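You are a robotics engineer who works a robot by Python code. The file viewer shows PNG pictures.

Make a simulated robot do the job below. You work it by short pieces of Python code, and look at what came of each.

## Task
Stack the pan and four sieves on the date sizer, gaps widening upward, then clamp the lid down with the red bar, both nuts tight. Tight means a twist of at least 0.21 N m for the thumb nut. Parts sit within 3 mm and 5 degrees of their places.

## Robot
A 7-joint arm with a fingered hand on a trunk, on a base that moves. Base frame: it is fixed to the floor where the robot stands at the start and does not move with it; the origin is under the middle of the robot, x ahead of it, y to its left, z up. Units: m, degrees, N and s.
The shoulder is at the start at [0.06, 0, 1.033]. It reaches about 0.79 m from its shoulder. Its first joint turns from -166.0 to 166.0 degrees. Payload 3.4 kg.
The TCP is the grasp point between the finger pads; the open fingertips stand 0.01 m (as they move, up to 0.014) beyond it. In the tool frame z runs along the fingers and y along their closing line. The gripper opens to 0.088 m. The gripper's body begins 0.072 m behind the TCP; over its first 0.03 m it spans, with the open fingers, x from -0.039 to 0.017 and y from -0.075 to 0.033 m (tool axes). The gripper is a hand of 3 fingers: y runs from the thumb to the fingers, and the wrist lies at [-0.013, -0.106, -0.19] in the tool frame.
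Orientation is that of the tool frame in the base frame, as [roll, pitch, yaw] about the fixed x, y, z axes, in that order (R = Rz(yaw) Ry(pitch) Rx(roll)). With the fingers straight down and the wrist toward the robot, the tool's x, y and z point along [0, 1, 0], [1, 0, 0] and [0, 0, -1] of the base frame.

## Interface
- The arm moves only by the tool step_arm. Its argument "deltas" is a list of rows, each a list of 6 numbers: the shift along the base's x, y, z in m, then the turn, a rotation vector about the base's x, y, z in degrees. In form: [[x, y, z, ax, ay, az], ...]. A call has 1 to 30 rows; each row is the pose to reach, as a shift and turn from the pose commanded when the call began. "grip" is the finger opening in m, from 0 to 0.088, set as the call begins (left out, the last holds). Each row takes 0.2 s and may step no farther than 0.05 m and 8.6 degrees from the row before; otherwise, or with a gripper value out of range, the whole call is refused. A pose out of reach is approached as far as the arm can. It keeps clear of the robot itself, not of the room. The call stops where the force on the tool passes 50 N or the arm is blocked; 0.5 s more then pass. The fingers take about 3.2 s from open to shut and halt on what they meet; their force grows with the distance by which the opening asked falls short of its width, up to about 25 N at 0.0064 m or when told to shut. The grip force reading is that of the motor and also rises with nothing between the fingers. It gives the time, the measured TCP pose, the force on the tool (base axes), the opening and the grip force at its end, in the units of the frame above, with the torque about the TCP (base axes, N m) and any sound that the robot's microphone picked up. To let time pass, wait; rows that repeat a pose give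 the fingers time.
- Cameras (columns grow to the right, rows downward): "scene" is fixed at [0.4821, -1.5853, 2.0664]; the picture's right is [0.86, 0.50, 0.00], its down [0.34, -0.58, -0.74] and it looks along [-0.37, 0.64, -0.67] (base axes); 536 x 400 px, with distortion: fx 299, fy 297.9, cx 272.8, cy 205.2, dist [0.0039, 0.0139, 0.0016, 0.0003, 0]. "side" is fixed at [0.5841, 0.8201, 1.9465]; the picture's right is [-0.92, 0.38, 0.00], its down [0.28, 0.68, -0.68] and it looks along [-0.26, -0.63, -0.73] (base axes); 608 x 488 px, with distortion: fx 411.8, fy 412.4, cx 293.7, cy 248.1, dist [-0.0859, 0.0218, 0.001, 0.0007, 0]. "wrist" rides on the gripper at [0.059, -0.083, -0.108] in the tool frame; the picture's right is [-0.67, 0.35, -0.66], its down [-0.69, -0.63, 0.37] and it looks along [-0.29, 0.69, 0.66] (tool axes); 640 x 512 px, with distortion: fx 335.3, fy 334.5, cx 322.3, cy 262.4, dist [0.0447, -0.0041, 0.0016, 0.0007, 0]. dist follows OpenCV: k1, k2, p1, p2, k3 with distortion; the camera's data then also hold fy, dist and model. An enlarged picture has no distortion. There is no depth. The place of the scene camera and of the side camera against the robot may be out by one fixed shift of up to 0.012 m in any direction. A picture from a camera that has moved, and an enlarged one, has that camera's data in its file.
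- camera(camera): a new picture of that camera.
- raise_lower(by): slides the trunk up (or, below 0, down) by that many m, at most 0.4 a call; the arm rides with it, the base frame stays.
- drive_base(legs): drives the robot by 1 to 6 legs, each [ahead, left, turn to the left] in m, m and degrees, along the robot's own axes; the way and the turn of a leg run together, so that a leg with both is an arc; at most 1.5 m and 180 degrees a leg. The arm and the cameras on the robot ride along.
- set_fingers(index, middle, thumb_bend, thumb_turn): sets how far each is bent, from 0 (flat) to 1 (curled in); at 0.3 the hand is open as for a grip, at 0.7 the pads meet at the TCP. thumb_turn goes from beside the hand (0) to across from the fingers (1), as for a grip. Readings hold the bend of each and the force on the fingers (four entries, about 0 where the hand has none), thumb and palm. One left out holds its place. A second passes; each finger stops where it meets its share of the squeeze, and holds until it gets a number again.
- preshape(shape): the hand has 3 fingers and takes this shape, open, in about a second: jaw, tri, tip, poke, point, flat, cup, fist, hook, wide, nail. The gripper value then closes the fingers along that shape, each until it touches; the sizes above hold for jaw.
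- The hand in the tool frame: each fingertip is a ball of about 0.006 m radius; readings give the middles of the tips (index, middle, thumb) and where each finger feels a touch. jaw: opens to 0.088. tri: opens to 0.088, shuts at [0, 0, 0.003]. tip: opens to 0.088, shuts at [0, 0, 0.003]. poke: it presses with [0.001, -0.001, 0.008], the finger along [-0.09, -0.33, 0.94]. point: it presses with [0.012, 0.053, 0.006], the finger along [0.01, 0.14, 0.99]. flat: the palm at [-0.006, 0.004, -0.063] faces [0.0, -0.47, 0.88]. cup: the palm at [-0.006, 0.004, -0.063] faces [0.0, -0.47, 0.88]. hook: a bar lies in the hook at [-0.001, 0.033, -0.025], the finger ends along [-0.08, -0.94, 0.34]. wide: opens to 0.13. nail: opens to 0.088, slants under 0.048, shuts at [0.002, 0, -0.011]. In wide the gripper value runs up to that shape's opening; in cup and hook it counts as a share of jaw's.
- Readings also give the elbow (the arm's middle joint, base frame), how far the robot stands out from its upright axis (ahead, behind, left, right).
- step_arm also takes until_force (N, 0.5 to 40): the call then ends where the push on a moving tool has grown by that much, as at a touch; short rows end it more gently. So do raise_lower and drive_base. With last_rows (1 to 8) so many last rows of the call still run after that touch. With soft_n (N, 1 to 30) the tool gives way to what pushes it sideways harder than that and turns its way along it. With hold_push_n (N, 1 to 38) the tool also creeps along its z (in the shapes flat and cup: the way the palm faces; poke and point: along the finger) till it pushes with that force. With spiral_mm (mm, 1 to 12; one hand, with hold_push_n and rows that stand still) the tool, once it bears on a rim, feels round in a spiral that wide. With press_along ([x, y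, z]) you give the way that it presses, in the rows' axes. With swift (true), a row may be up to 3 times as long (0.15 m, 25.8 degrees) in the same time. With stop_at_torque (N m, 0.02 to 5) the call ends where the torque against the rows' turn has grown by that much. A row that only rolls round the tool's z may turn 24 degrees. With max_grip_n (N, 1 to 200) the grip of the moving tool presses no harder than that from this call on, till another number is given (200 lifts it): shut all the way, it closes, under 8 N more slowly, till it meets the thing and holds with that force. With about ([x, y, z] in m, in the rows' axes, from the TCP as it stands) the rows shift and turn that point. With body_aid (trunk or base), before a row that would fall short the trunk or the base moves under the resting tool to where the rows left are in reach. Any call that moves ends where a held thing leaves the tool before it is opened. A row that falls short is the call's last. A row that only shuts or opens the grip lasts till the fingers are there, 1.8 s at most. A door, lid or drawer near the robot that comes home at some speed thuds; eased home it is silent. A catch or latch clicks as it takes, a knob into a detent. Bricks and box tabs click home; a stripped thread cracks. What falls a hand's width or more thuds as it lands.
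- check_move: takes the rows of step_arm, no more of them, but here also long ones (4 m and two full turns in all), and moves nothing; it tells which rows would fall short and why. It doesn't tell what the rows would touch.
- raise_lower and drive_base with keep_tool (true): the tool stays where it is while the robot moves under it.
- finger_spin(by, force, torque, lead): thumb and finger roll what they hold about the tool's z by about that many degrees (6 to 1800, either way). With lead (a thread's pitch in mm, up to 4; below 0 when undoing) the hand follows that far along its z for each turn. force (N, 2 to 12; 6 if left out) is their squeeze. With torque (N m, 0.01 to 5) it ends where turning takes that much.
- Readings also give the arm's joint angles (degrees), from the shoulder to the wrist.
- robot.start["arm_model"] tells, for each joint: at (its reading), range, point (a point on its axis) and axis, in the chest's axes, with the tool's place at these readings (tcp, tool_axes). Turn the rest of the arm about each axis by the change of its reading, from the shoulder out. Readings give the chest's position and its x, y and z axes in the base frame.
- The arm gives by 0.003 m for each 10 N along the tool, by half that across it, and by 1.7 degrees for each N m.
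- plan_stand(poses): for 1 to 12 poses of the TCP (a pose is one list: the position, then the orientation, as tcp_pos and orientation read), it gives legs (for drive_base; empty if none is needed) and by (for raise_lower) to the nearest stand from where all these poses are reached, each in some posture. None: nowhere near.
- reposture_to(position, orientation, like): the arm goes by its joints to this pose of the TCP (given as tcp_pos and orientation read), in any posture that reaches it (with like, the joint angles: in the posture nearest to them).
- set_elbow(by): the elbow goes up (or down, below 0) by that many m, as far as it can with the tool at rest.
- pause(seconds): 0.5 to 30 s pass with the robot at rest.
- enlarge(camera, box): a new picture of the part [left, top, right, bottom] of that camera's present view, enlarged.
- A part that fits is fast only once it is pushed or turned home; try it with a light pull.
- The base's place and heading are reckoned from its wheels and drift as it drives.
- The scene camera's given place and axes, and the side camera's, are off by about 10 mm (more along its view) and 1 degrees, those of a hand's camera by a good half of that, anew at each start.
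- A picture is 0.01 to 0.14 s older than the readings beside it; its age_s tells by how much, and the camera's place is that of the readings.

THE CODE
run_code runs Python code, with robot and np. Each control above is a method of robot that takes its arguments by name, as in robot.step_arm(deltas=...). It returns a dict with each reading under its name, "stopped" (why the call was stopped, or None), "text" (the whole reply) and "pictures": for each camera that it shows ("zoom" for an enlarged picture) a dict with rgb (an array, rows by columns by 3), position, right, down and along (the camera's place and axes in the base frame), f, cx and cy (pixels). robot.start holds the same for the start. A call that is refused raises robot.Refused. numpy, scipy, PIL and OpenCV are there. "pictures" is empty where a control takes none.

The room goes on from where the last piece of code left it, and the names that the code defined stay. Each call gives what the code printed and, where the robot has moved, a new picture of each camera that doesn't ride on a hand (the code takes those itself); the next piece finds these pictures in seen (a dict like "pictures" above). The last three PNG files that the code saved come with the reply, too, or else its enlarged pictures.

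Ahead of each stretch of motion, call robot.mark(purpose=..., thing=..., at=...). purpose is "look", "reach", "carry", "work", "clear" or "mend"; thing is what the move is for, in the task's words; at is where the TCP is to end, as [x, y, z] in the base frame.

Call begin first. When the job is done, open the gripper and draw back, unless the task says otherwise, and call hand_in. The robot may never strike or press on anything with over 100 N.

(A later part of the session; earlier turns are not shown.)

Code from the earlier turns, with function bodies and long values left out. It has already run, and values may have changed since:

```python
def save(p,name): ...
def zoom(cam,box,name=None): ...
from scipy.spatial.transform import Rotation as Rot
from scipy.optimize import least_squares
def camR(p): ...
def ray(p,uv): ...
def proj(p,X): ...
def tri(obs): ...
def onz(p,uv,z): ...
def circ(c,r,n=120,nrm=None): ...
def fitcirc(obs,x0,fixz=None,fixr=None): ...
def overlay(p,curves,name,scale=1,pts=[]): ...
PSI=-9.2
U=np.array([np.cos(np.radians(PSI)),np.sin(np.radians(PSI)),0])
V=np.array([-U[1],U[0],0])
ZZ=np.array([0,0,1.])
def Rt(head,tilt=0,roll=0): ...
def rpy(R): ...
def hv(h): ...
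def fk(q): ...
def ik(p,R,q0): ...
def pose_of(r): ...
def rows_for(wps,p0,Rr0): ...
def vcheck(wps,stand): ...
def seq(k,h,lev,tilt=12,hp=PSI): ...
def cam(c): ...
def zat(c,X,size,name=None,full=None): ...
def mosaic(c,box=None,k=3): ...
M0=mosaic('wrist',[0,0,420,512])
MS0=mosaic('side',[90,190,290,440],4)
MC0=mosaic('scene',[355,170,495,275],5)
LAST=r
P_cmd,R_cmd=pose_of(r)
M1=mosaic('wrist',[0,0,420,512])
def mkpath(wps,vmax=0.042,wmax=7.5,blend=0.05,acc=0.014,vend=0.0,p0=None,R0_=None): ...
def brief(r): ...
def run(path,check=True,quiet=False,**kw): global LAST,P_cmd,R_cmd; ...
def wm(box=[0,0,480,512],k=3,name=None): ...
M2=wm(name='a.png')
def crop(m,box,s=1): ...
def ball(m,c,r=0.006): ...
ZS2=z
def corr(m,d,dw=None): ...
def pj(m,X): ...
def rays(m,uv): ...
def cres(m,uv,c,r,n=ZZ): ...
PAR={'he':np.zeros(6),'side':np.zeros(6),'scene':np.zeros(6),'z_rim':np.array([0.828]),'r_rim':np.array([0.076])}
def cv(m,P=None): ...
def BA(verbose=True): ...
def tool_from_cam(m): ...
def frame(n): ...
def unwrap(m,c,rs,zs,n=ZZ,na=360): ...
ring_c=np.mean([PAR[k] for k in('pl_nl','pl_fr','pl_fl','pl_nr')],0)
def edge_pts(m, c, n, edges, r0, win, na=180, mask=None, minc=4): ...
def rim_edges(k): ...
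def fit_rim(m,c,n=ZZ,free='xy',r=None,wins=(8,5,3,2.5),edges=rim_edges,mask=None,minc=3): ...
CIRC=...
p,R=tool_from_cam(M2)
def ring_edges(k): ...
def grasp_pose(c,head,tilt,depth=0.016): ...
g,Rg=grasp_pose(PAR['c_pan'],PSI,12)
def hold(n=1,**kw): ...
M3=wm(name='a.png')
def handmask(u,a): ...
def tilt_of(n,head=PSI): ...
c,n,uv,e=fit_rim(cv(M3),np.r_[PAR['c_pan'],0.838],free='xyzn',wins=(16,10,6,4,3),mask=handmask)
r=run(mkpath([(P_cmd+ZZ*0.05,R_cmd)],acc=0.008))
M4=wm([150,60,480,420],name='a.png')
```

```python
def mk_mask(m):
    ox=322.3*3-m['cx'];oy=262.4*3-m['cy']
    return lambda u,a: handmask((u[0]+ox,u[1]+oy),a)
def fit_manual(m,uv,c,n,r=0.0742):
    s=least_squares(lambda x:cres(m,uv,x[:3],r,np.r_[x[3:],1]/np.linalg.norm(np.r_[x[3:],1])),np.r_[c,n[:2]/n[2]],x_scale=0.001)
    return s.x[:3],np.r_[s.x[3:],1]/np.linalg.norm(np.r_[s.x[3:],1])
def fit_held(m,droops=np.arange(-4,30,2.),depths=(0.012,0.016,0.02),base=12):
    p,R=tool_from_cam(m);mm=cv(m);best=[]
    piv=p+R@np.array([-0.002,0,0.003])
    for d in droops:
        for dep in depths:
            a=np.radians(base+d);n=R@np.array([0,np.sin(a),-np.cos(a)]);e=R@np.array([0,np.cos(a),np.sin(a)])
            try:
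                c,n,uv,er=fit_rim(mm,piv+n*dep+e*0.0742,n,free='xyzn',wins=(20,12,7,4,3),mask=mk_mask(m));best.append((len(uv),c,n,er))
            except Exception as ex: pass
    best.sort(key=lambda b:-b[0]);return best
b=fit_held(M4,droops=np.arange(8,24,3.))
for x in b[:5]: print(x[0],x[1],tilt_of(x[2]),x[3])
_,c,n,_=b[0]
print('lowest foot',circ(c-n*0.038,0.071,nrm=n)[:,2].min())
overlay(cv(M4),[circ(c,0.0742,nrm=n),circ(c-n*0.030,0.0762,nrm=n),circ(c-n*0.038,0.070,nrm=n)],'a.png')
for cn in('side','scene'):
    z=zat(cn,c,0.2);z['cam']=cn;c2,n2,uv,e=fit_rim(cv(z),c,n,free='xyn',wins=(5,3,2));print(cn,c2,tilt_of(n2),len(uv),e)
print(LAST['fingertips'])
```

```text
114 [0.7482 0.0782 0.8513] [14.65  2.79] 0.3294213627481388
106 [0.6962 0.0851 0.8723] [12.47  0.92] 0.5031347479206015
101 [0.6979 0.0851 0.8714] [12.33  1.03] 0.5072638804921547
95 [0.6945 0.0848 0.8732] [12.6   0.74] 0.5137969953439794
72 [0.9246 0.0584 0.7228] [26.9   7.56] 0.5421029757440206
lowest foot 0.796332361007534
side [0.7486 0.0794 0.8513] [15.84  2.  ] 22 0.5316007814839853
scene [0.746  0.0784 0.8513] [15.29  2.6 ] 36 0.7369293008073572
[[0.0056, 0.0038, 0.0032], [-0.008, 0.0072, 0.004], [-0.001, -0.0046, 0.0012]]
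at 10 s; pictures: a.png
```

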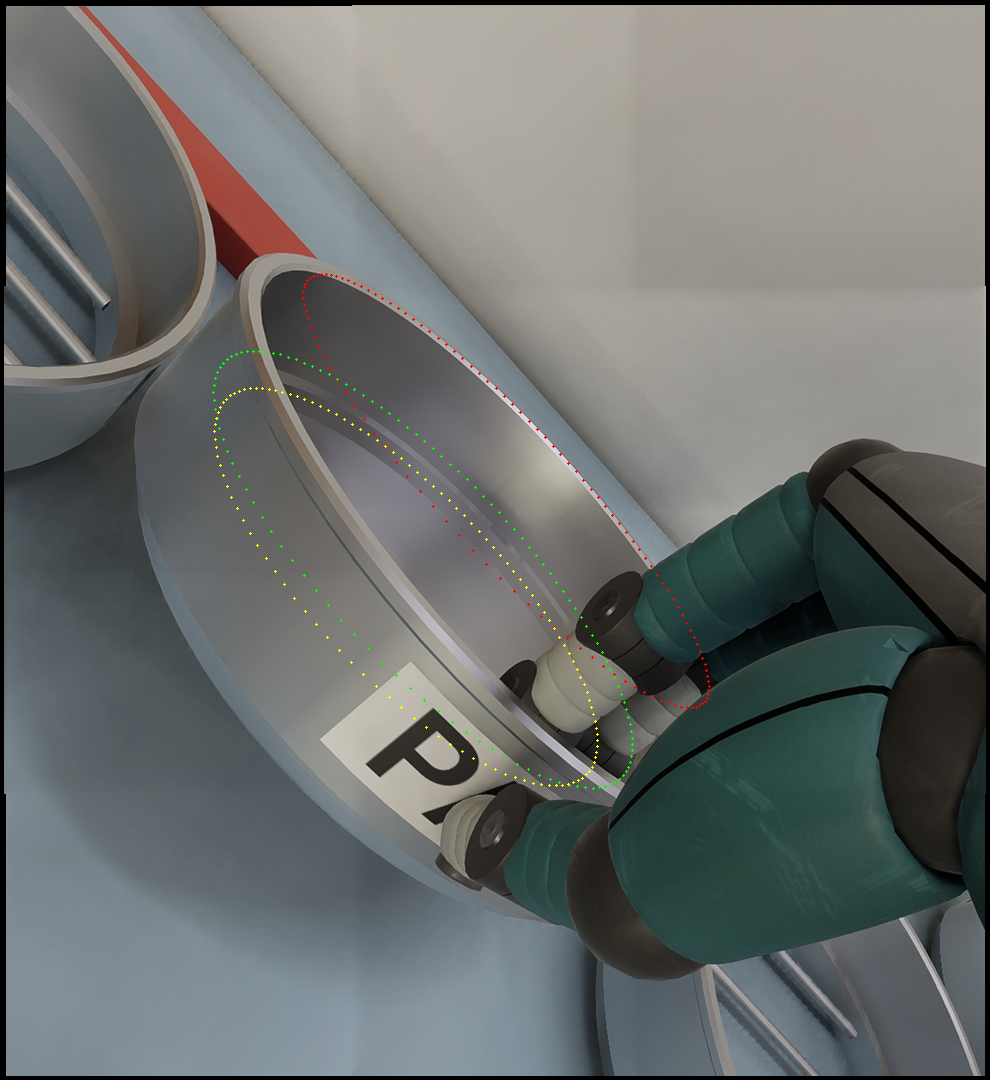

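```python
def bot_edges(k): return [(np.zeros(len(k)),0,k<-0.25)]
def rim_edges_u(k): return [(o,0,v) for o,s,v in rim_edges(k)]
HW=0.0300;RO=0.0762;RM=0.0742
def fit_multi(ms,c,n,wins=(12,8,5,3,2.5),wside=0.5,verbose=False,useb=True):
    c=np.array(c,float);n=np.array(n,float);ms=[cv(m) for m in ms]
    for w in wins:
        ob=[]
        for m in ms:
            wr=m['cam']=='wrist';mk=mk_mask(m) if wr else None
            ob.append((m,edge_pts(m,c,n,rim_edges,RM,w if wr else max(2,w/2),mask=mk,minc=2.5,na=360 if wr else 180),0,RM,1 if wr else wside))
            if wr and useb: ob.append((m,edge_pts(m,c-n*HW,n,bot_edges,RO,w,mask=lambda u,a:mk(u+np.array([80,0]),a),minc=1.0,na=360),HW,RO,1))
        ob=[o for o in ob if len(o[1])]
        un=lambda x:(c+x[:3],(n+np.r_[x[3:],0])/np.linalg.norm(n+np.r_[x[3:],0]))
        f=lambda x:[cres(m,uv,un(x)[0]-un(x)[1]*h,r,un(x)[1])*wt for m,uv,h,r,wt in ob]
        s=least_squares(lambda x:np.concatenate(f(x)),np.zeros(5),x_scale=0.001,loss='cauchy',f_scale=max(0.7,w/5))
        es=f(s.x);c,n=un(s.x)
    if verbose: print([(o[0]['cam'],int((np.abs(e)<1.3).sum()),len(e),round(float(np.median(e)),1)) for o,e in zip(ob,es)])
    return c,n,int((np.abs(s.fun)<1.0).sum())
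def fixed_views(c,size=0.22):
    out=[]
    for cn in('side','scene'):
        z=zat(cn,c,size);z['cam']=cn;out.append(z)
    return out
def show(m,c,n,name,s=1): overlay(cv(m),[circ(c,RM,nrm=n),circ(c-n*HW,RO,nrm=n),circ(c-n*0.038,0.070,nrm=n)],name,s)
FV=fixed_views([0.695,0.085,0.873])
c,n,k=fit_multi([M4]+FV,b[1][1],b[1][2],verbose=True);print(c,tilt_of(n),k)
c1,n1,k=fit_multi([M4],c,n,wins=(4,3,2.5),verbose=True);print(c1,tilt_of(n1),k)
c1,n1,k=fit_multi(FV,c,n,wins=(6,4,4),verbose=True);print(c1,tilt_of(n1),k)
print('lowest foot',circ(c-n*0.038,0.071,nrm=n)[:,2].min())
show(M4,c,n,'a.png');show(FV[0],c,n,'b.png');show(FV[1],c,n,'c.png')
```

```text
[('wrist', 311, 394, -0.0), ('wrist', 10, 19, -0.7), ('side', 219, 219, -0.1), ('scene', 265, 265, 0.1)]
[0.6969 0.0892 0.8728] [12.97  1.6 ] 768
[('wrist', 338, 389, 0.0), ('wrist', 41, 58, -0.1)]
[0.6937 0.0894 0.8747] [13.26  1.58] 334
[('side', 296, 296, -0.0), ('scene', 316, 316, -0.0)]
[0.6977 0.089  0.8709] [12.86  1.71] 612
lowest foot 0.8197723207565599
at 10 s; pictures: a.png, b.png, c.png
```

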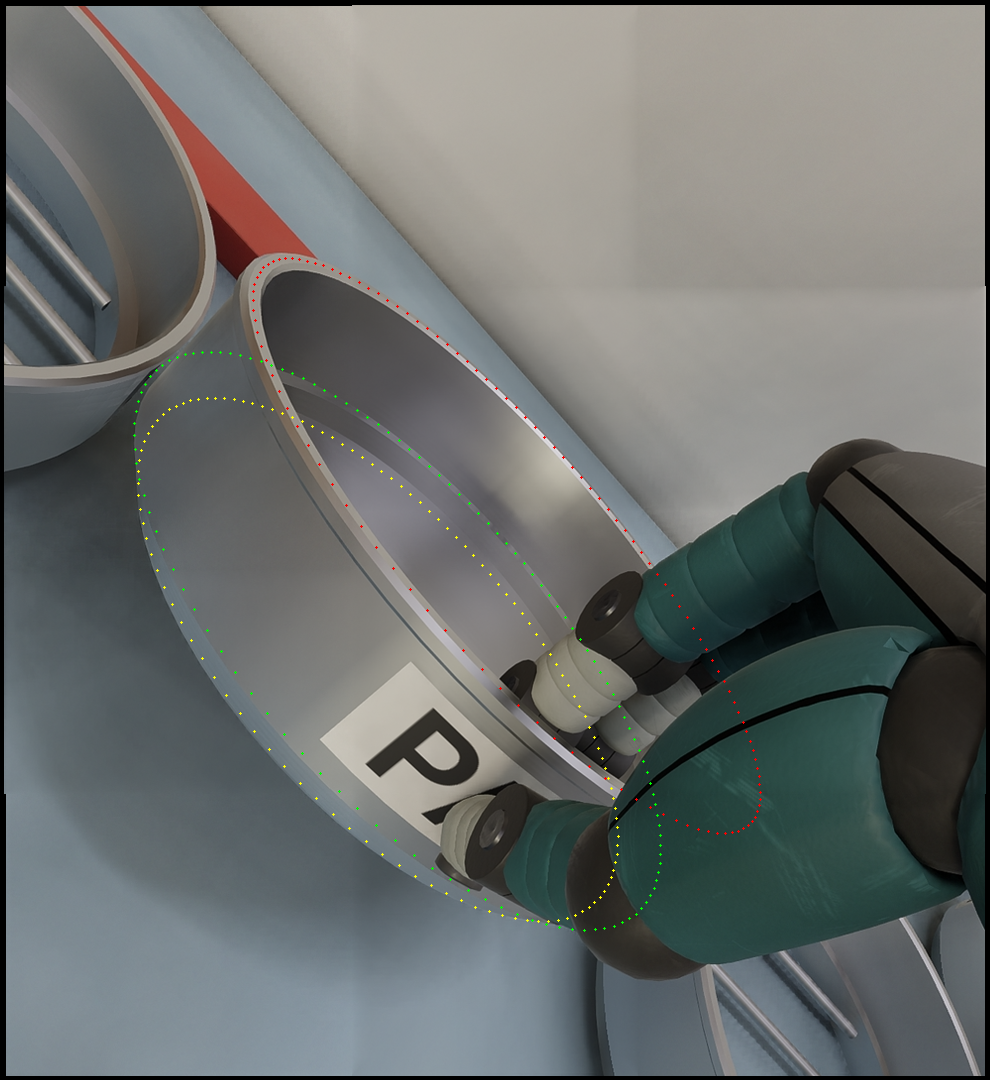

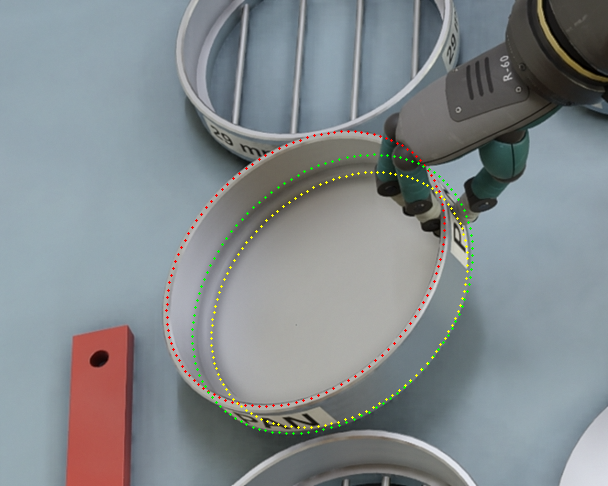

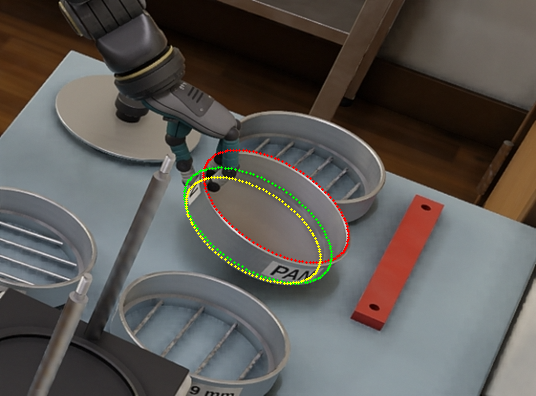

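```python
RC=np.r_[PAR['c_ring'],0]
def set_held(c,n):
    global H_c,H_n
    H_c=R_cmd.T@(c-P_cmd);H_n=R_cmd.T@n
def align(a,b):
    ax=np.cross(a,b);s=np.linalg.norm(ax)
    return np.eye(3) if s<1e-9 else Rot.from_rotvec(ax/s*np.arctan2(s,a@b)).as_matrix()
def held_pose(c,Rguess,n=ZZ):
    R=align(Rguess@H_n,n)@Rguess;return np.array(c)-R@H_c,R
def held_now(): return P_cmd+R_cmd@H_c,R_cmd@H_n
def measure_held(wins=(16,10,6,4,3,2.5),names=('a.png','b.png','c.png')):
    global MW,FV
    c0,n0=held_now();MW=wm([120,60,480,460]);FV=fixed_views(c0-ZZ*0.02,0.24)
    c1,n1,k=fit_multi(FV,c0,n0,wins=wins,verbose=True);print(' fixed',c1,tilt_of(n1))
    c,n,k=fit_multi([MW]+FV,c1,n1,wins=(8,5,3,2.5),verbose=True);print(' all  ',c,tilt_of(n),'pred',c0,tilt_of(n0))
    for m,nm in zip([MW]+FV,names):
        if nm: show(m,c,n,nm)
    return c,n,c1,n1
set_held(c,n)
Rp=Rt(PSI,25)
w1=held_pose([0.672,0.01,1.12],Rp);w2=held_pose(RC+ZZ*1.16+V*0.13+U*0.02,Rp);w3=held_pose(RC+ZZ*1.14,Rp)
path=mkpath([w1,w2,w3],vmax=0.035,acc=0.008,blend=0.1)
for p,R in path[::2]:
    cc=p+R@H_c;print(cc,round(np.linalg.norm(cc[:2]-PAR['postA'][:2]),3),round(circ(cc-R@H_n*0.038,0.071,nrm=R@H_n)[:,2].min(),3))
print(len(path),robot.check_move(deltas=rows_for([w1,w2,w3,held_pose(RC+ZZ*0.898,Rp)],P_cmd,R_cmd))['text'])
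r=run(path)
c,n,c1,n1=measure_held()
```

```text
[0.6964 0.0875 0.8779] 0.294 0.825
[0.6933 0.0769 0.911 ] 0.283 0.86
[0.6872 0.057  0.9733] 0.262 0.926
[0.6798 0.0339 1.0419] 0.238 0.999
[ 0.6655 -0.0032  1.1009] 0.198 1.061
[ 0.6425 -0.0574  1.1361] 0.14 1.098
[ 0.6165 -0.1192  1.1487] 0.073 1.111
[ 0.5924 -0.183   1.1511] 0.015 1.113
[ 0.5726 -0.2408  1.1456] 0.06 1.108
[ 0.5626 -0.2716  1.1408] 0.092 1.103
20 every row is in reach
fingertips at the last pose, as now bent (base frame): [[0.494, -0.271, 0.883], [0.495, -0.284, 0.883], [0.483, -0.275, 0.88]]
t 15.6 stopped: None | tcp [0.4879, -0.2742, 1.1246] [155.0, -1.7, 80.5] | cmd [ 0.4861 -0.2742  1.1249] [155.   -1.6  80.8] 
   F [0.5, -0.3, -2.6] T [0.02, 0.21, 0.02] gap 0.0001 gf 24.9 ff [17.5, 12.3, 0.1, 0.0, 27.6, 0.0] 
   q [24.9, -2.2, -34.8, 105.7, -116.0, -57.0, 93.3] elbow [0.1989, 0.0256, 1.2939] chest z 1.0321
   >> touch: [[0.0042, 0.0019, 0.0013], [-0.0115, 0.003, 0.0019], [-0.0012, -0.0023, 0.0036]] | joints allow a turn about the tool's z of: [50.0, -90.0]
[('side', 277, 277, -0.0), ('scene', 331, 331, 0.1)]
 fixed [ 0.5602 -0.2845  1.1388] [-0.73  1.65]
[('wrist', 277, 331, 0.0), ('wrist', 10, 26, -0.5), ('side', 280, 280, -0.0), ('scene', 332, 332, 0.1)]
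 all   [ 0.5602 -0.2847  1.139 ] [-0.84  1.66] pred [ 0.5611 -0.2763  1.14  ] [0. 0.]
at 16 s; pictures: scene, side, a.png, b.png, c.png
```

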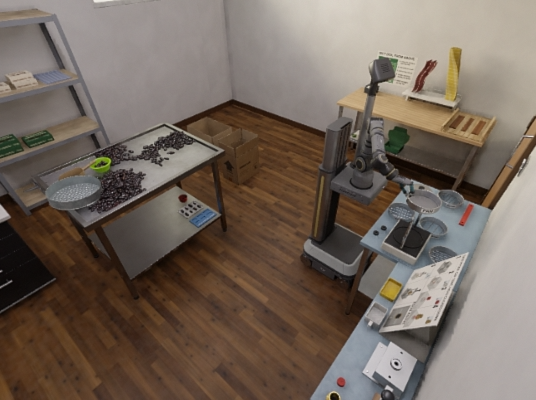

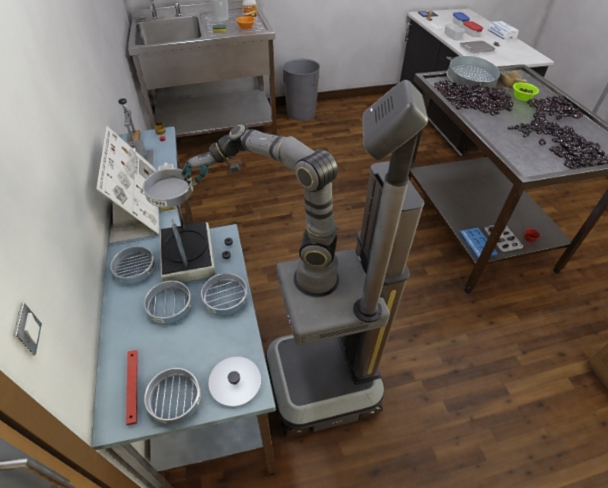

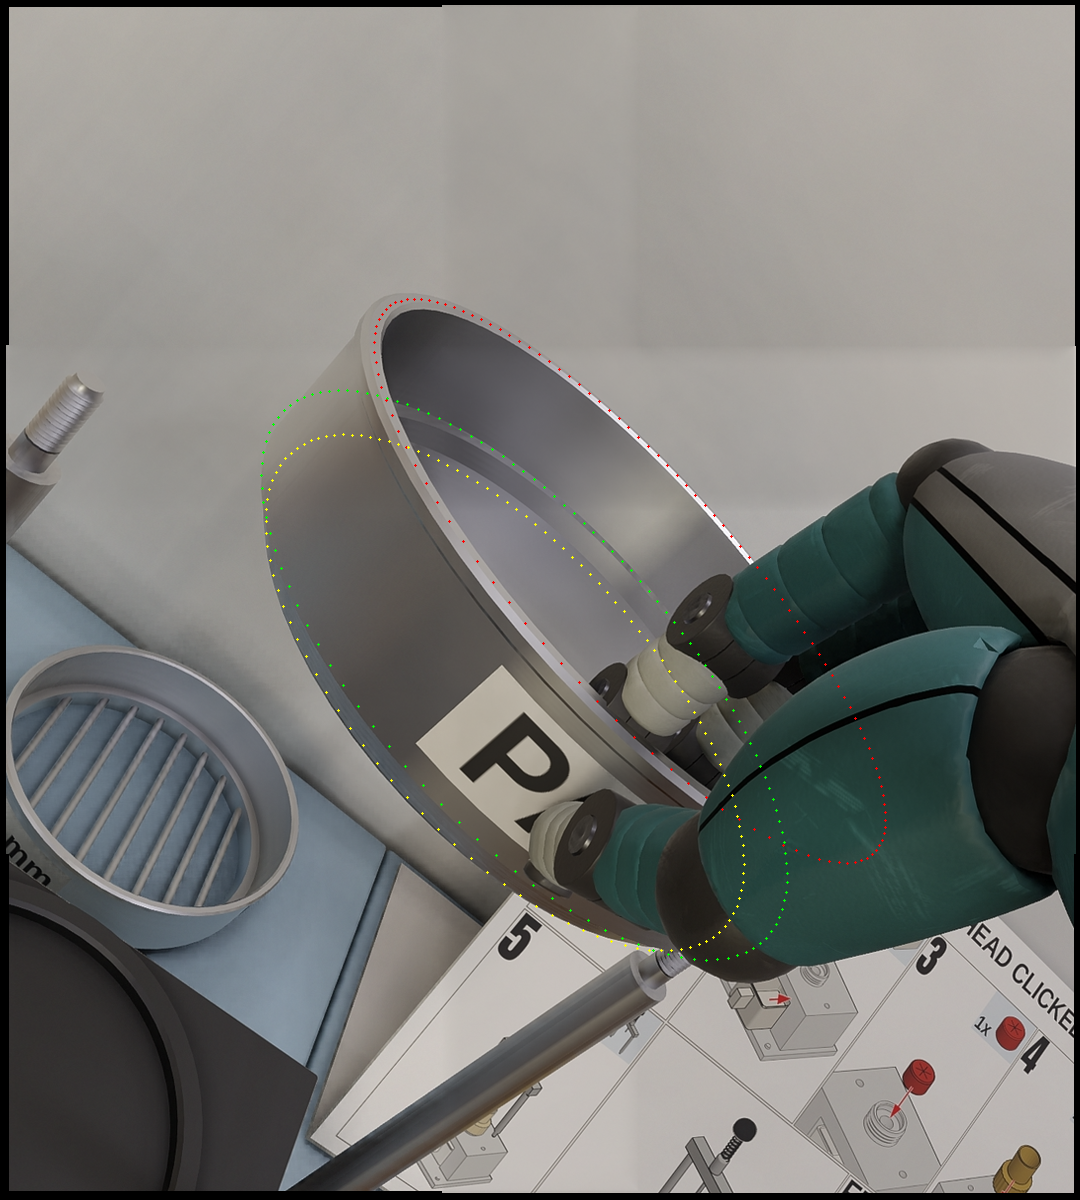

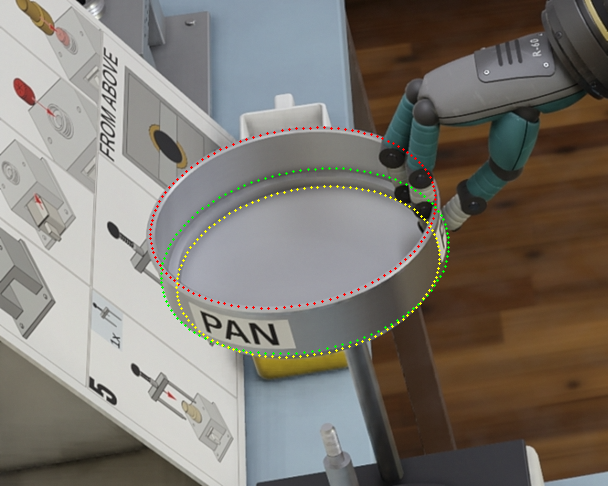

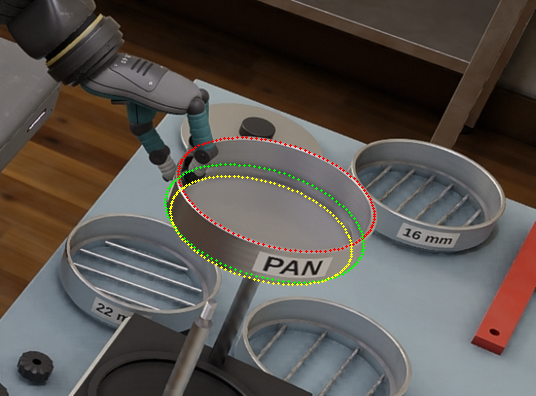

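```python
M5=MW;M5['id']=5
set_held(c,n)
r=run(mkpath([held_pose(RC+ZZ*1.11,R_cmd),held_pose(RC+ZZ*0.912,R_cmd)],vmax=0.03,acc=0.008,blend=0.02))
c,n,c1,n1=measure_held()
```

```text
t 18.5 stopped: None | tcp [0.4897, -0.2657, 0.8998] [156.2, -3.4, 80.5] | cmd [ 0.4869 -0.2653  0.8989] [155.9  -3.3  80.8] 
   F [0.5, 0.7, -2.6] T [0.06, 0.19, 0.01] gap 0.0001 gf 25.0 ff [17.8, 11.5, 0.0, 0.0, 27.0, 0.0] 
   q [30.2, 24.2, -31.5, 123.7, -78.8, -59.9, 46.9] elbow [0.285, -0.047, 1.2574] chest z 1.0321
   >> touch: [[0.006, 0.0025, 0.0022], [-0.0108, 0.0027, 0.0018], [-0.0014, -0.0033, 0.0027]] | joints allow a turn about the tool's z of: [260.0, -280.0]
[('side', 286, 286, -0.0), ('scene', 317, 317, -0.1)]
 fixed [ 0.5624 -0.2785  0.9128] [-0.36 -0.06]
[('wrist', 227, 272, 0.0), ('wrist', 63, 72, -0.2), ('side', 266, 266, -0.3), ('scene', 307, 307, -0.0)]
 all   [ 0.5626 -0.2784  0.9138] [-0.81 -0.28] pred [ 0.5611 -0.2763  0.912 ] [-0. -0.]
at 18 s; pictures: scene, side, a.png, b.png, c.png
```

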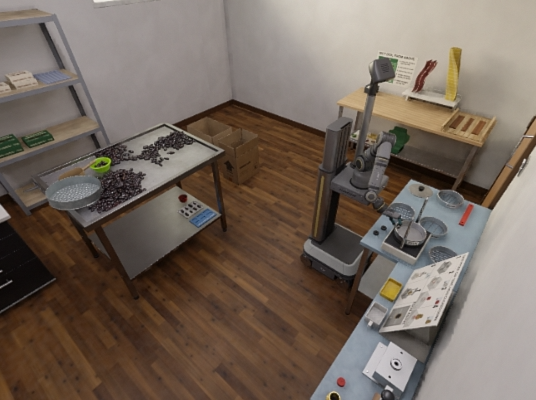

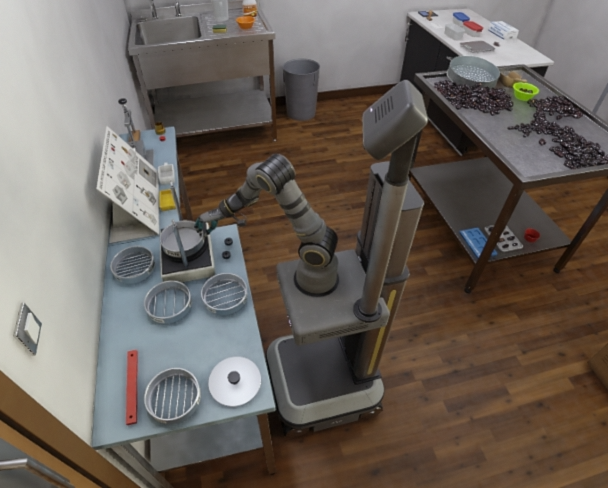

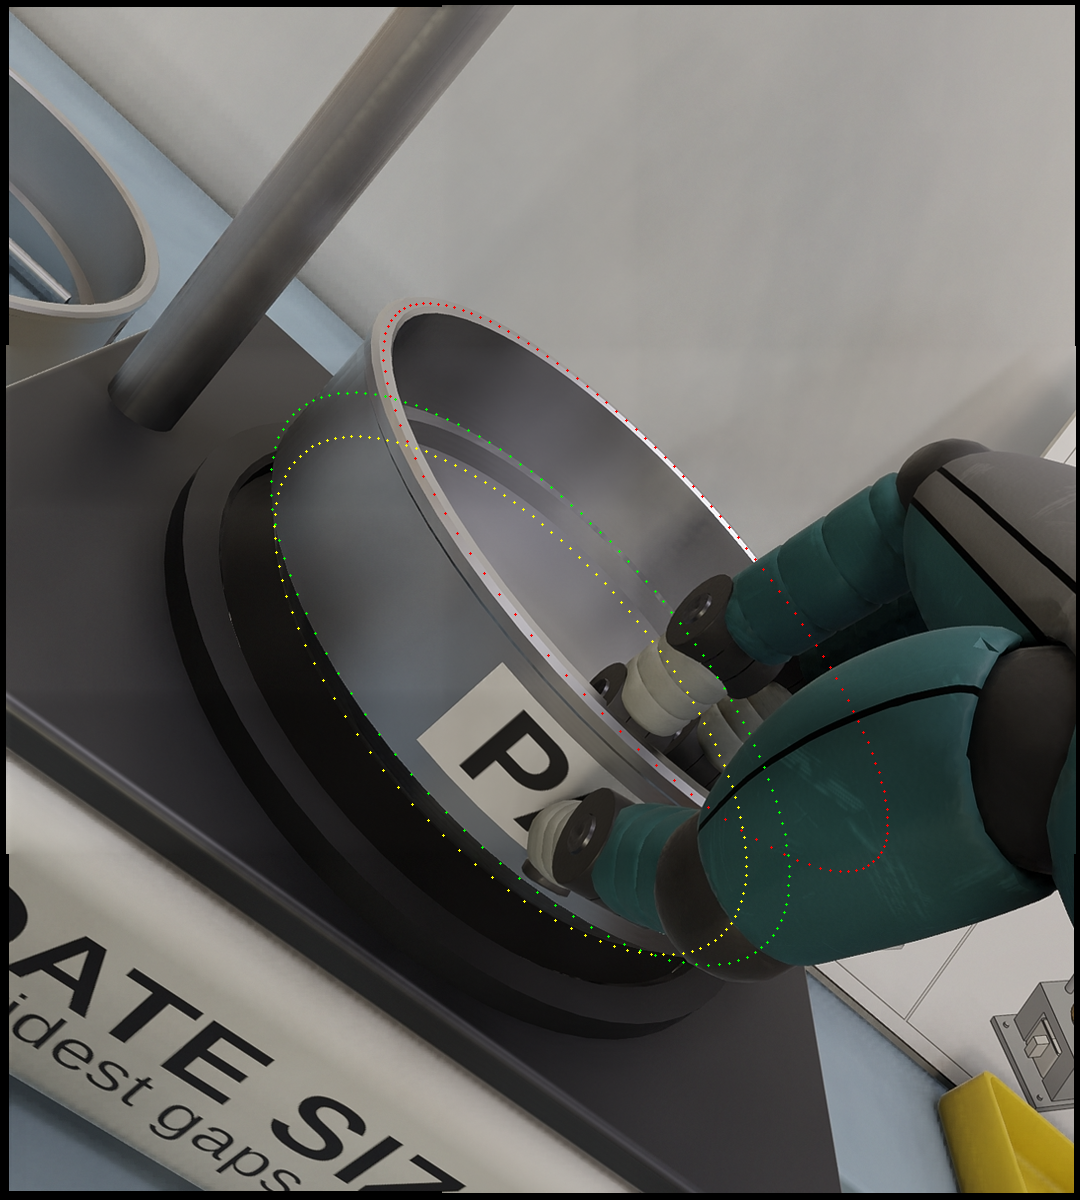

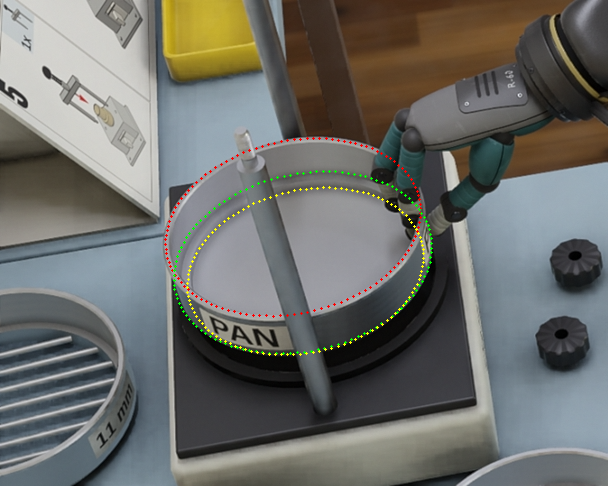

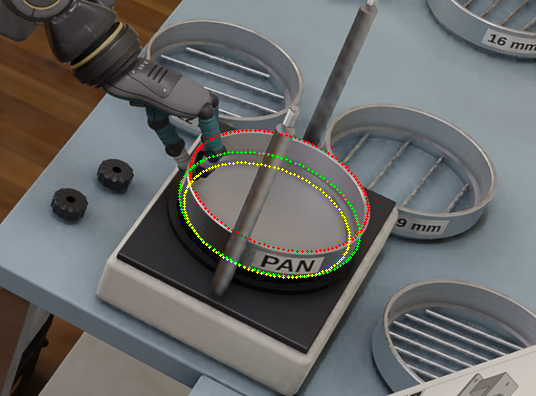

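```python
set_held(c1,n1)
path=[held_pose(RC+ZZ*z,R_cmd) for z in (0.909,0.906,0.903,0.900,0.8975)]
r=run(path,until_force=4)
c,n,c1,n1=measure_held(wins=(10,6,4,3,2.5))
```

```text
t 20.3 stopped: stopped in row 5: the force on the tool changed by as much as was asked; the commanded pose now lies on the row's line, as far along as the tool got | tcp [0.487, -0.2646, 0.8871] [156.2, -3.3, 80.3] | cmd [ 0.487  -0.2646  0.8871] [156.2  -3.3  80.3] 
   F [0.4, 0.5, -1.0] T [0.01, 0.17, -0.03] gap 0.0011 gf 24.9 ff [16.8, 9.3, 0.1, 0.1, 25.4, 0.1] 
   q [30.8, 26.1, -31.0, 124.4, -76.8, -60.8, 44.2] elbow [0.2887, -0.0478, 1.2514] chest z 1.0321
   >> touch: [[0.005, 0.0018, 0.0016], [-0.0055, 0.0035, 0.0001], [0.0002, -0.0029, 0.0027]] | joints allow a turn about the tool's z of: [260.0, -280.0] | stopped in row 5: the force on the tool changed by as much as was asked; the commanded pose now lies on the row's line, as far along as the tool got
[('side', 304, 304, -0.0), ('scene', 321, 321, 0.0)]
 fixed [ 0.5604 -0.2745  0.9018] [-1.15 -0.25]
[('wrist', 278, 342, 0.0), ('wrist', 14, 28, -1.0), ('side', 303, 303, -0.1), ('scene', 310, 310, -0.0)]
 all   [ 0.5604 -0.2744  0.9021] [-1.14 -0.26] pred [ 0.5625 -0.2784  0.9005] [-0.03 -0.09]
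at 20 s; pictures: scene, side, a.png, b.png, c.png
```

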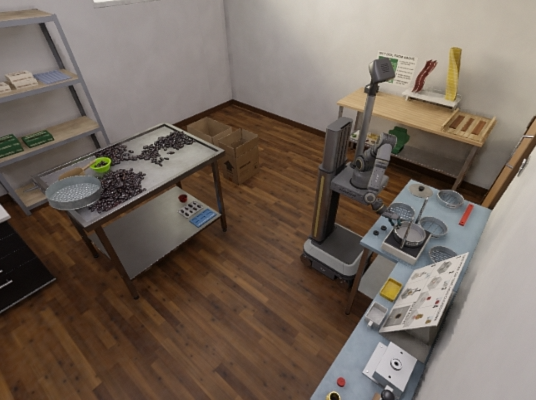

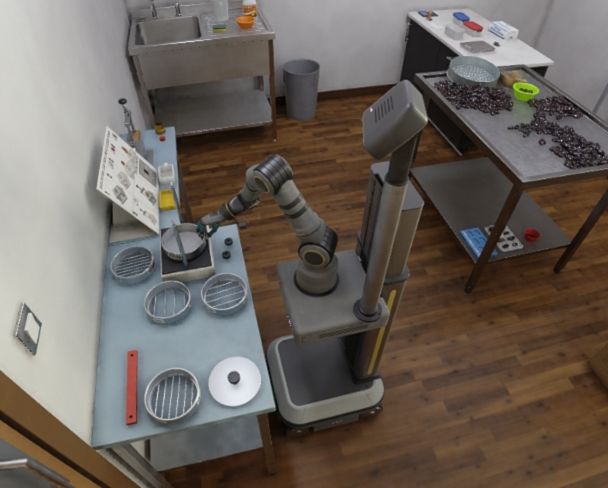

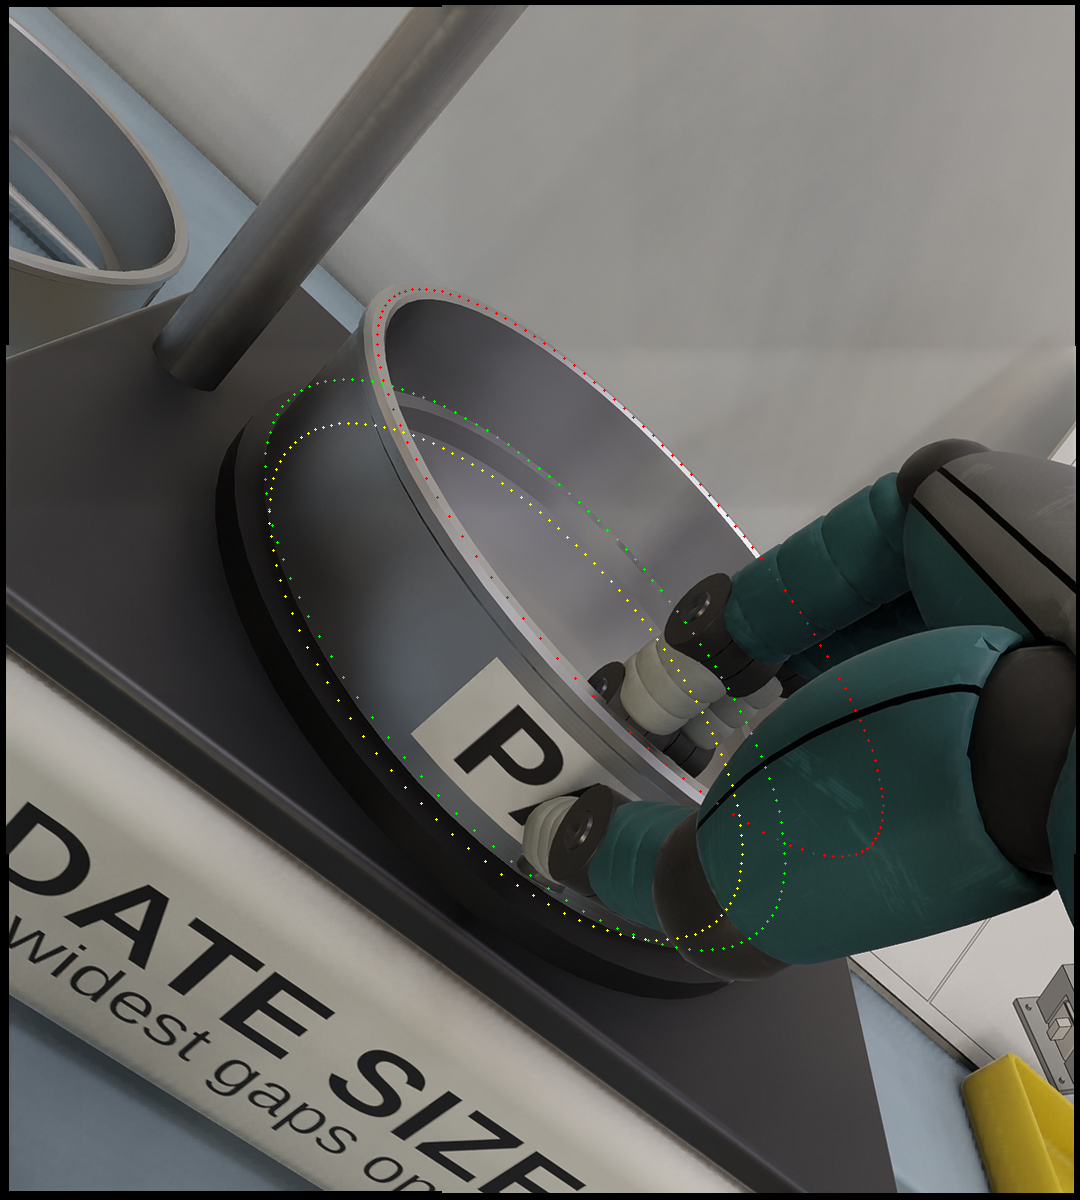

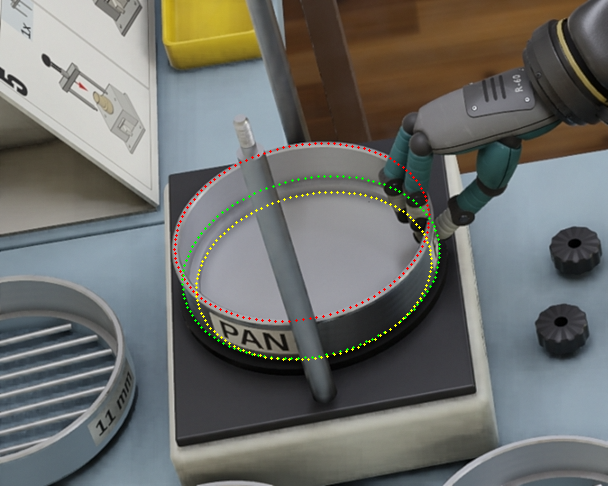

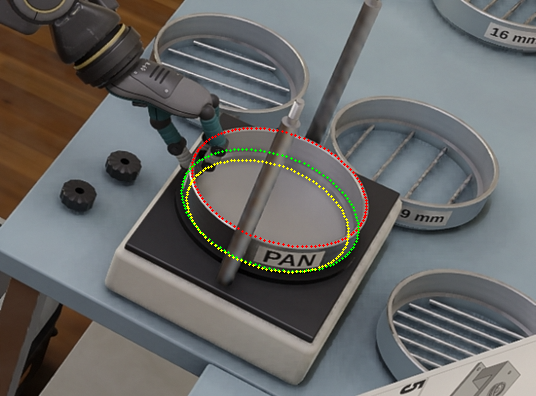

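```python
set_held(c1,n1)
r=run(mkpath([held_pose(RC+ZZ*0.9003,R_cmd)],acc=0.003),check=False)
robot.mark(purpose='clear',thing='pan',at=list(map(float,P_cmd+ZZ*0.05)))
r=hold(1,grip=0.024)
FV=fixed_views(RC+ZZ*0.88,0.24);c1,n1,k=fit_multi(FV,RC+ZZ*0.90,ZZ,verbose=True);print(c1,tilt_of(n1))
MW=wm([120,60,480,460],name='a.png');show(FV[0],c1,n1,'b.png')
```

```text
t 21.3 stopped: None | tcp [0.4878, -0.2654, 0.8863] [157.2, -2.9, 80.7] | cmd [ 0.4874 -0.2664  0.8871] [157.3  -3.   80.2] 
   F [0.9, -0.1, 1.1] T [0.03, 0.11, -0.01] gap 0.0007 gf 24.9 ff [16.4, 10.8, 0.0, 0.0, 25.9, 0.0] 
   q [30.3, 26.0, -31.2, 123.5, -78.1, -59.6, 45.4] elbow [0.2949, -0.0521, 1.2558] chest z 1.0321
   >> touch: [[0.0062, 0.0023, 0.0012], [-0.0077, 0.0027, 0.0011], [0.0002, -0.0034, 0.0027]] | joints allow a turn about the tool's z of: [260.0, -280.0]
t 22.7 stopped: None | tcp [0.4874, -0.2653, 0.8861] [157.2, -2.9, 80.7] | cmd [ 0.4874 -0.2664  0.8871] [157.3  -3.   80.2] 
   F [-0.7, 0.8, 0.4] T [0.0, 0.05, -0.02] gap 0.0236 gf 0.1 ff [0.1, 0.1, 0.1, 0.0, 0.0, 0.0] 
   q [30.3, 26.0, -31.2, 123.5, -78.1, -59.7, 45.3] elbow [0.2891, -0.0494, 1.2538] chest z 1.0321
   >> mean force: [0.21, -0.25, 0.37] | joints allow a turn about the tool's z of: [260.0, -280.0]
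[('side', 311, 311, -0.1), ('scene', 319, 319, -0.1)]
[ 0.5619 -0.2747  0.9002] [0.03 0.04]
at 23 s; pictures: scene, side, a.png, b.png
```

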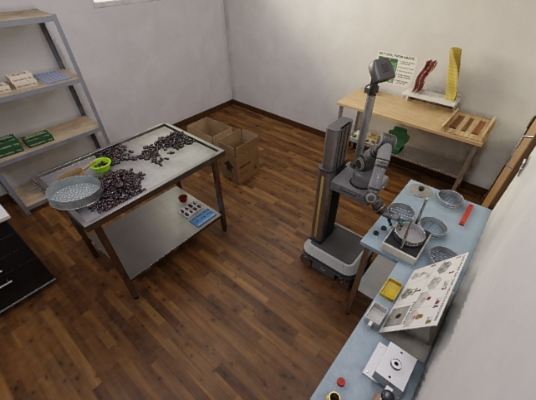

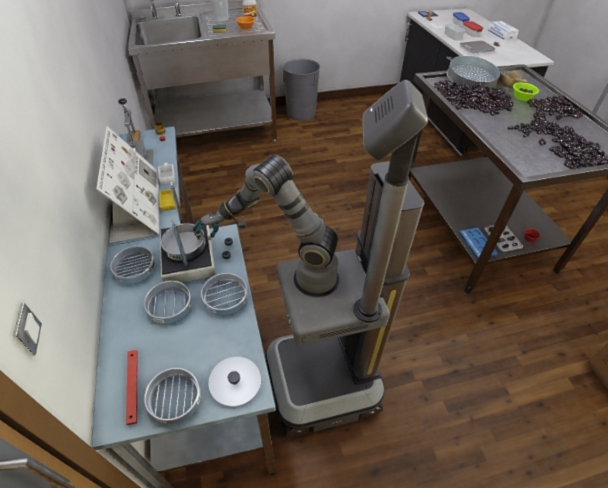

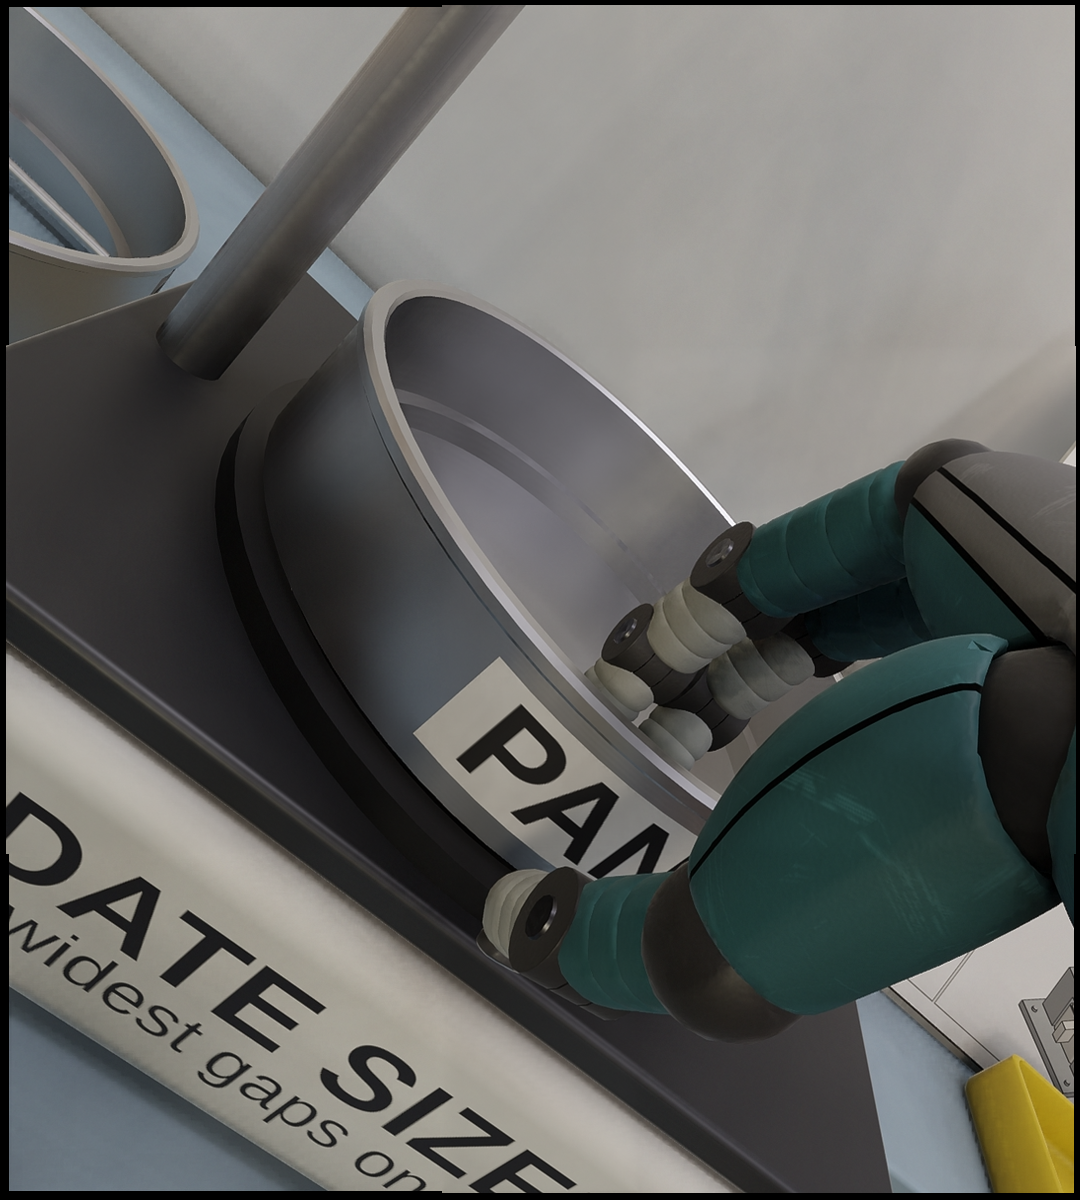

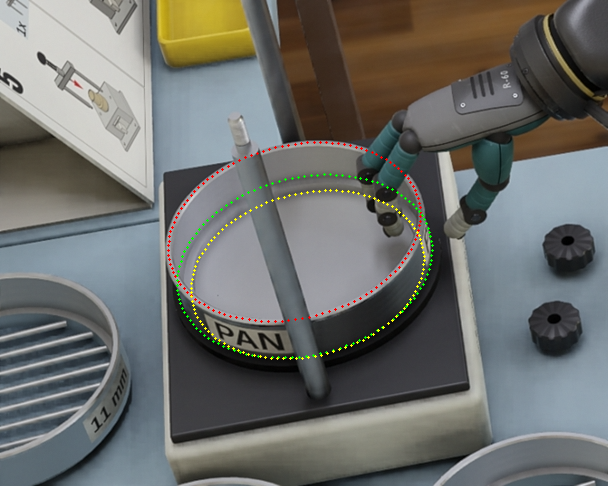

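```python
STACK=[c1.copy()]
PA=PAR['postA'].copy();PB=np.r_[2*PAR['c_ring']-PA[:2],PA[2]];print(PA,PB,np.linalg.norm(PA-PB))
def segpts(a,b,n=8): return np.linspace(a,b,n)
HAND=[(segpts([0,0.02,0.003],[0,0.036,-0.03]),0.018),(segpts([0,-0.022,0.003],[0,-0.036,-0.04]),0.012),(segpts([-0.003,0.025,-0.065],[-0.013,-0.05,-0.115]),0.03),
      (segpts([-0.013,-0.068,-0.14],[-0.013,-0.106,-0.19]),0.052),(np.array([[0.064,-0.09,-0.118]]),0.03)]
def clearance(path,held=False):
    posts=np.vstack([segpts(np.r_[p[:2],0.86],p,45) for p in (PA,PB)]);out=[]
    for p,R in path:
        d=min((np.linalg.norm((p+P@R.T)[:,None]-posts[None],axis=2).min()-r-0.008) for P,r in HAND)
        dh=9
        if held:
            c=p+R@H_c;n=R@H_n;Q=np.vstack([circ(c-n*h,rr,72,n) for h,rr in((0,RO),(0.03,RO),(0.038,0.07),(0.038,0.05),(0.038,0.03),(0.038,0.01))])
            dh=np.linalg.norm(Q[:,None]-posts[None],axis=2).min()-0.008
        out.append((d,dh))
    return np.array(out)
h11=PSI-56
g,Rg=grasp_pose(PAR['c_s11'],h11,21)
wps=[(P_cmd+ZZ*0.05,R_cmd),(np.array([0.52,-0.235,1.15]),Rt(PSI-12,21)),(np.array([0.70,-0.205,1.14]),Rt(h11+5,21)),(g+ZZ*0.07,Rg)]
path=mkpath(wps,blend=[0.02,0.1,0.1]);print(len(path),clearance(path+[(g,Rg)])[:,0].round(3))
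print(robot.check_move(deltas=rows_for(wps+[(g,Rg),(g+ZZ*0.28,Rg),(RC+ZZ*1.125-U*0.074,Rt(PSI,24)),(RC+ZZ*0.915-U*0.074,Rt(PSI,24))],P_cmd,R_cmd))['text'])
```

```text
[ 0.5777 -0.181   1.0785] [ 0.5445 -0.3716  1.0785] 0.1933767051038469
19 [0.078 0.078 0.079 0.077 0.069 0.061 0.056 0.055 0.045 0.046 0.06  0.077 0.077 0.053 0.037 0.036 0.039 0.041 0.041 0.041]
would fall short: row 3, 4, 5, 6, 7 (row 3: joint 7 at its end (1 is at the shoulder); short by 0.021 m and 5.0 degrees; another posture of the arm reaches the last pose; with body_aid the robot looks for a place from which the rows are in reach)
fingertips at the last pose, as now bent (base frame): [[0.506, -0.261, 0.919], [0.504, -0.275, 0.918], [0.472, -0.261, 0.904]]
at 23 s; pictures: scene, side
```

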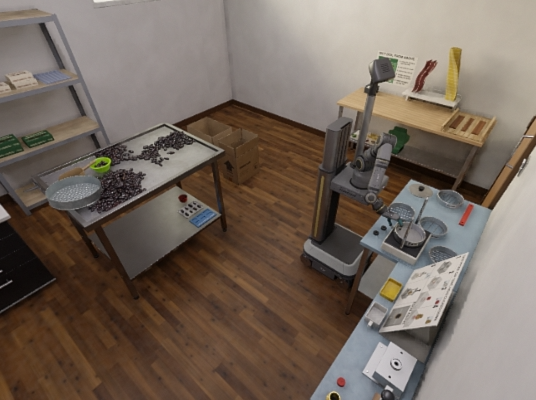

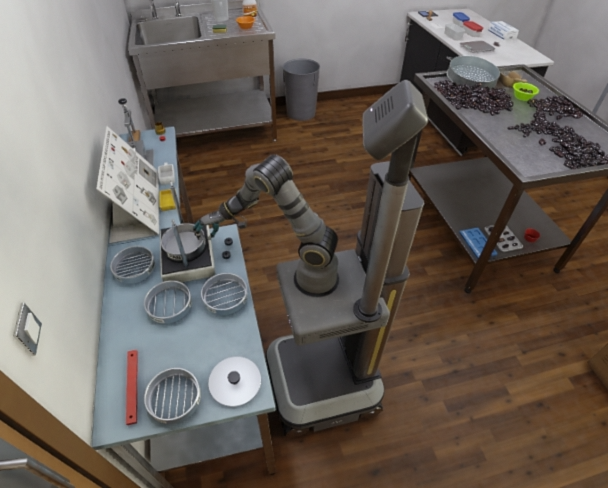

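```python
def ok(wps):
    t=robot.check_move(deltas=rows_for(wps,P_cmd,R_cmd))['text'].split('\n')[0];return t
tail=[(g,Rg),(g+ZZ*0.28,Rg),(RC+ZZ*1.125-U*0.074,Rt(PSI,24)),(RC+ZZ*0.915-U*0.074,Rt(PSI,24))]
for z1 in (0.97,1.02):
  for hh in (-35,-50,-62):
    for tl in (15,25):
        wps=[(P_cmd+ZZ*0.04,R_cmd),(np.array([0.49,-0.26,z1]),Rt(hh,tl)),(np.array([0.53,-0.235,1.15]),Rt(-55,21)),(np.array([0.70,-0.205,1.14]),Rt(h11+5,21)),(g+ZZ*0.07,Rg)]
        print(z1,hh,tl,ok(wps+tail)[:170])
```

```text
0.97 -35 15 would fall short: row 4, 5, 6, 7, 9 (row 4: joint 2, 7 at its end (1 is at the shoulder); short by 0.043 m and 1.0 degrees; another posture of the arm reaches the last po
0.97 -35 25 every row is in reach
0.97 -50 15 every row is in reach
0.97 -50 25 every row is in reach
0.97 -62 15 every row is in reach
0.97 -62 25 every row is in reach
1.02 -35 15 would fall short: row 4, 5, 6, 7, 8, 9 (row 4: joint 7 at its end (1 is at the shoulder); short by 0.043 m and 1.0 degrees; another posture of the arm reaches the last po
1.02 -35 25 every row is in reach
1.02 -50 15 would fall short: row 4, 5, 6, 7, 9 (row 4: joint 2, 7 at its end (1 is at the shoulder); short by 0.043 m and 1.0 degrees; another posture of the arm reaches the last po
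1.02 -50 25 every row is in reach
1.02 -62 15 every row is in reach
1.02 -62 25 every row is in reach
at 23 s; pictures: scene, side
```

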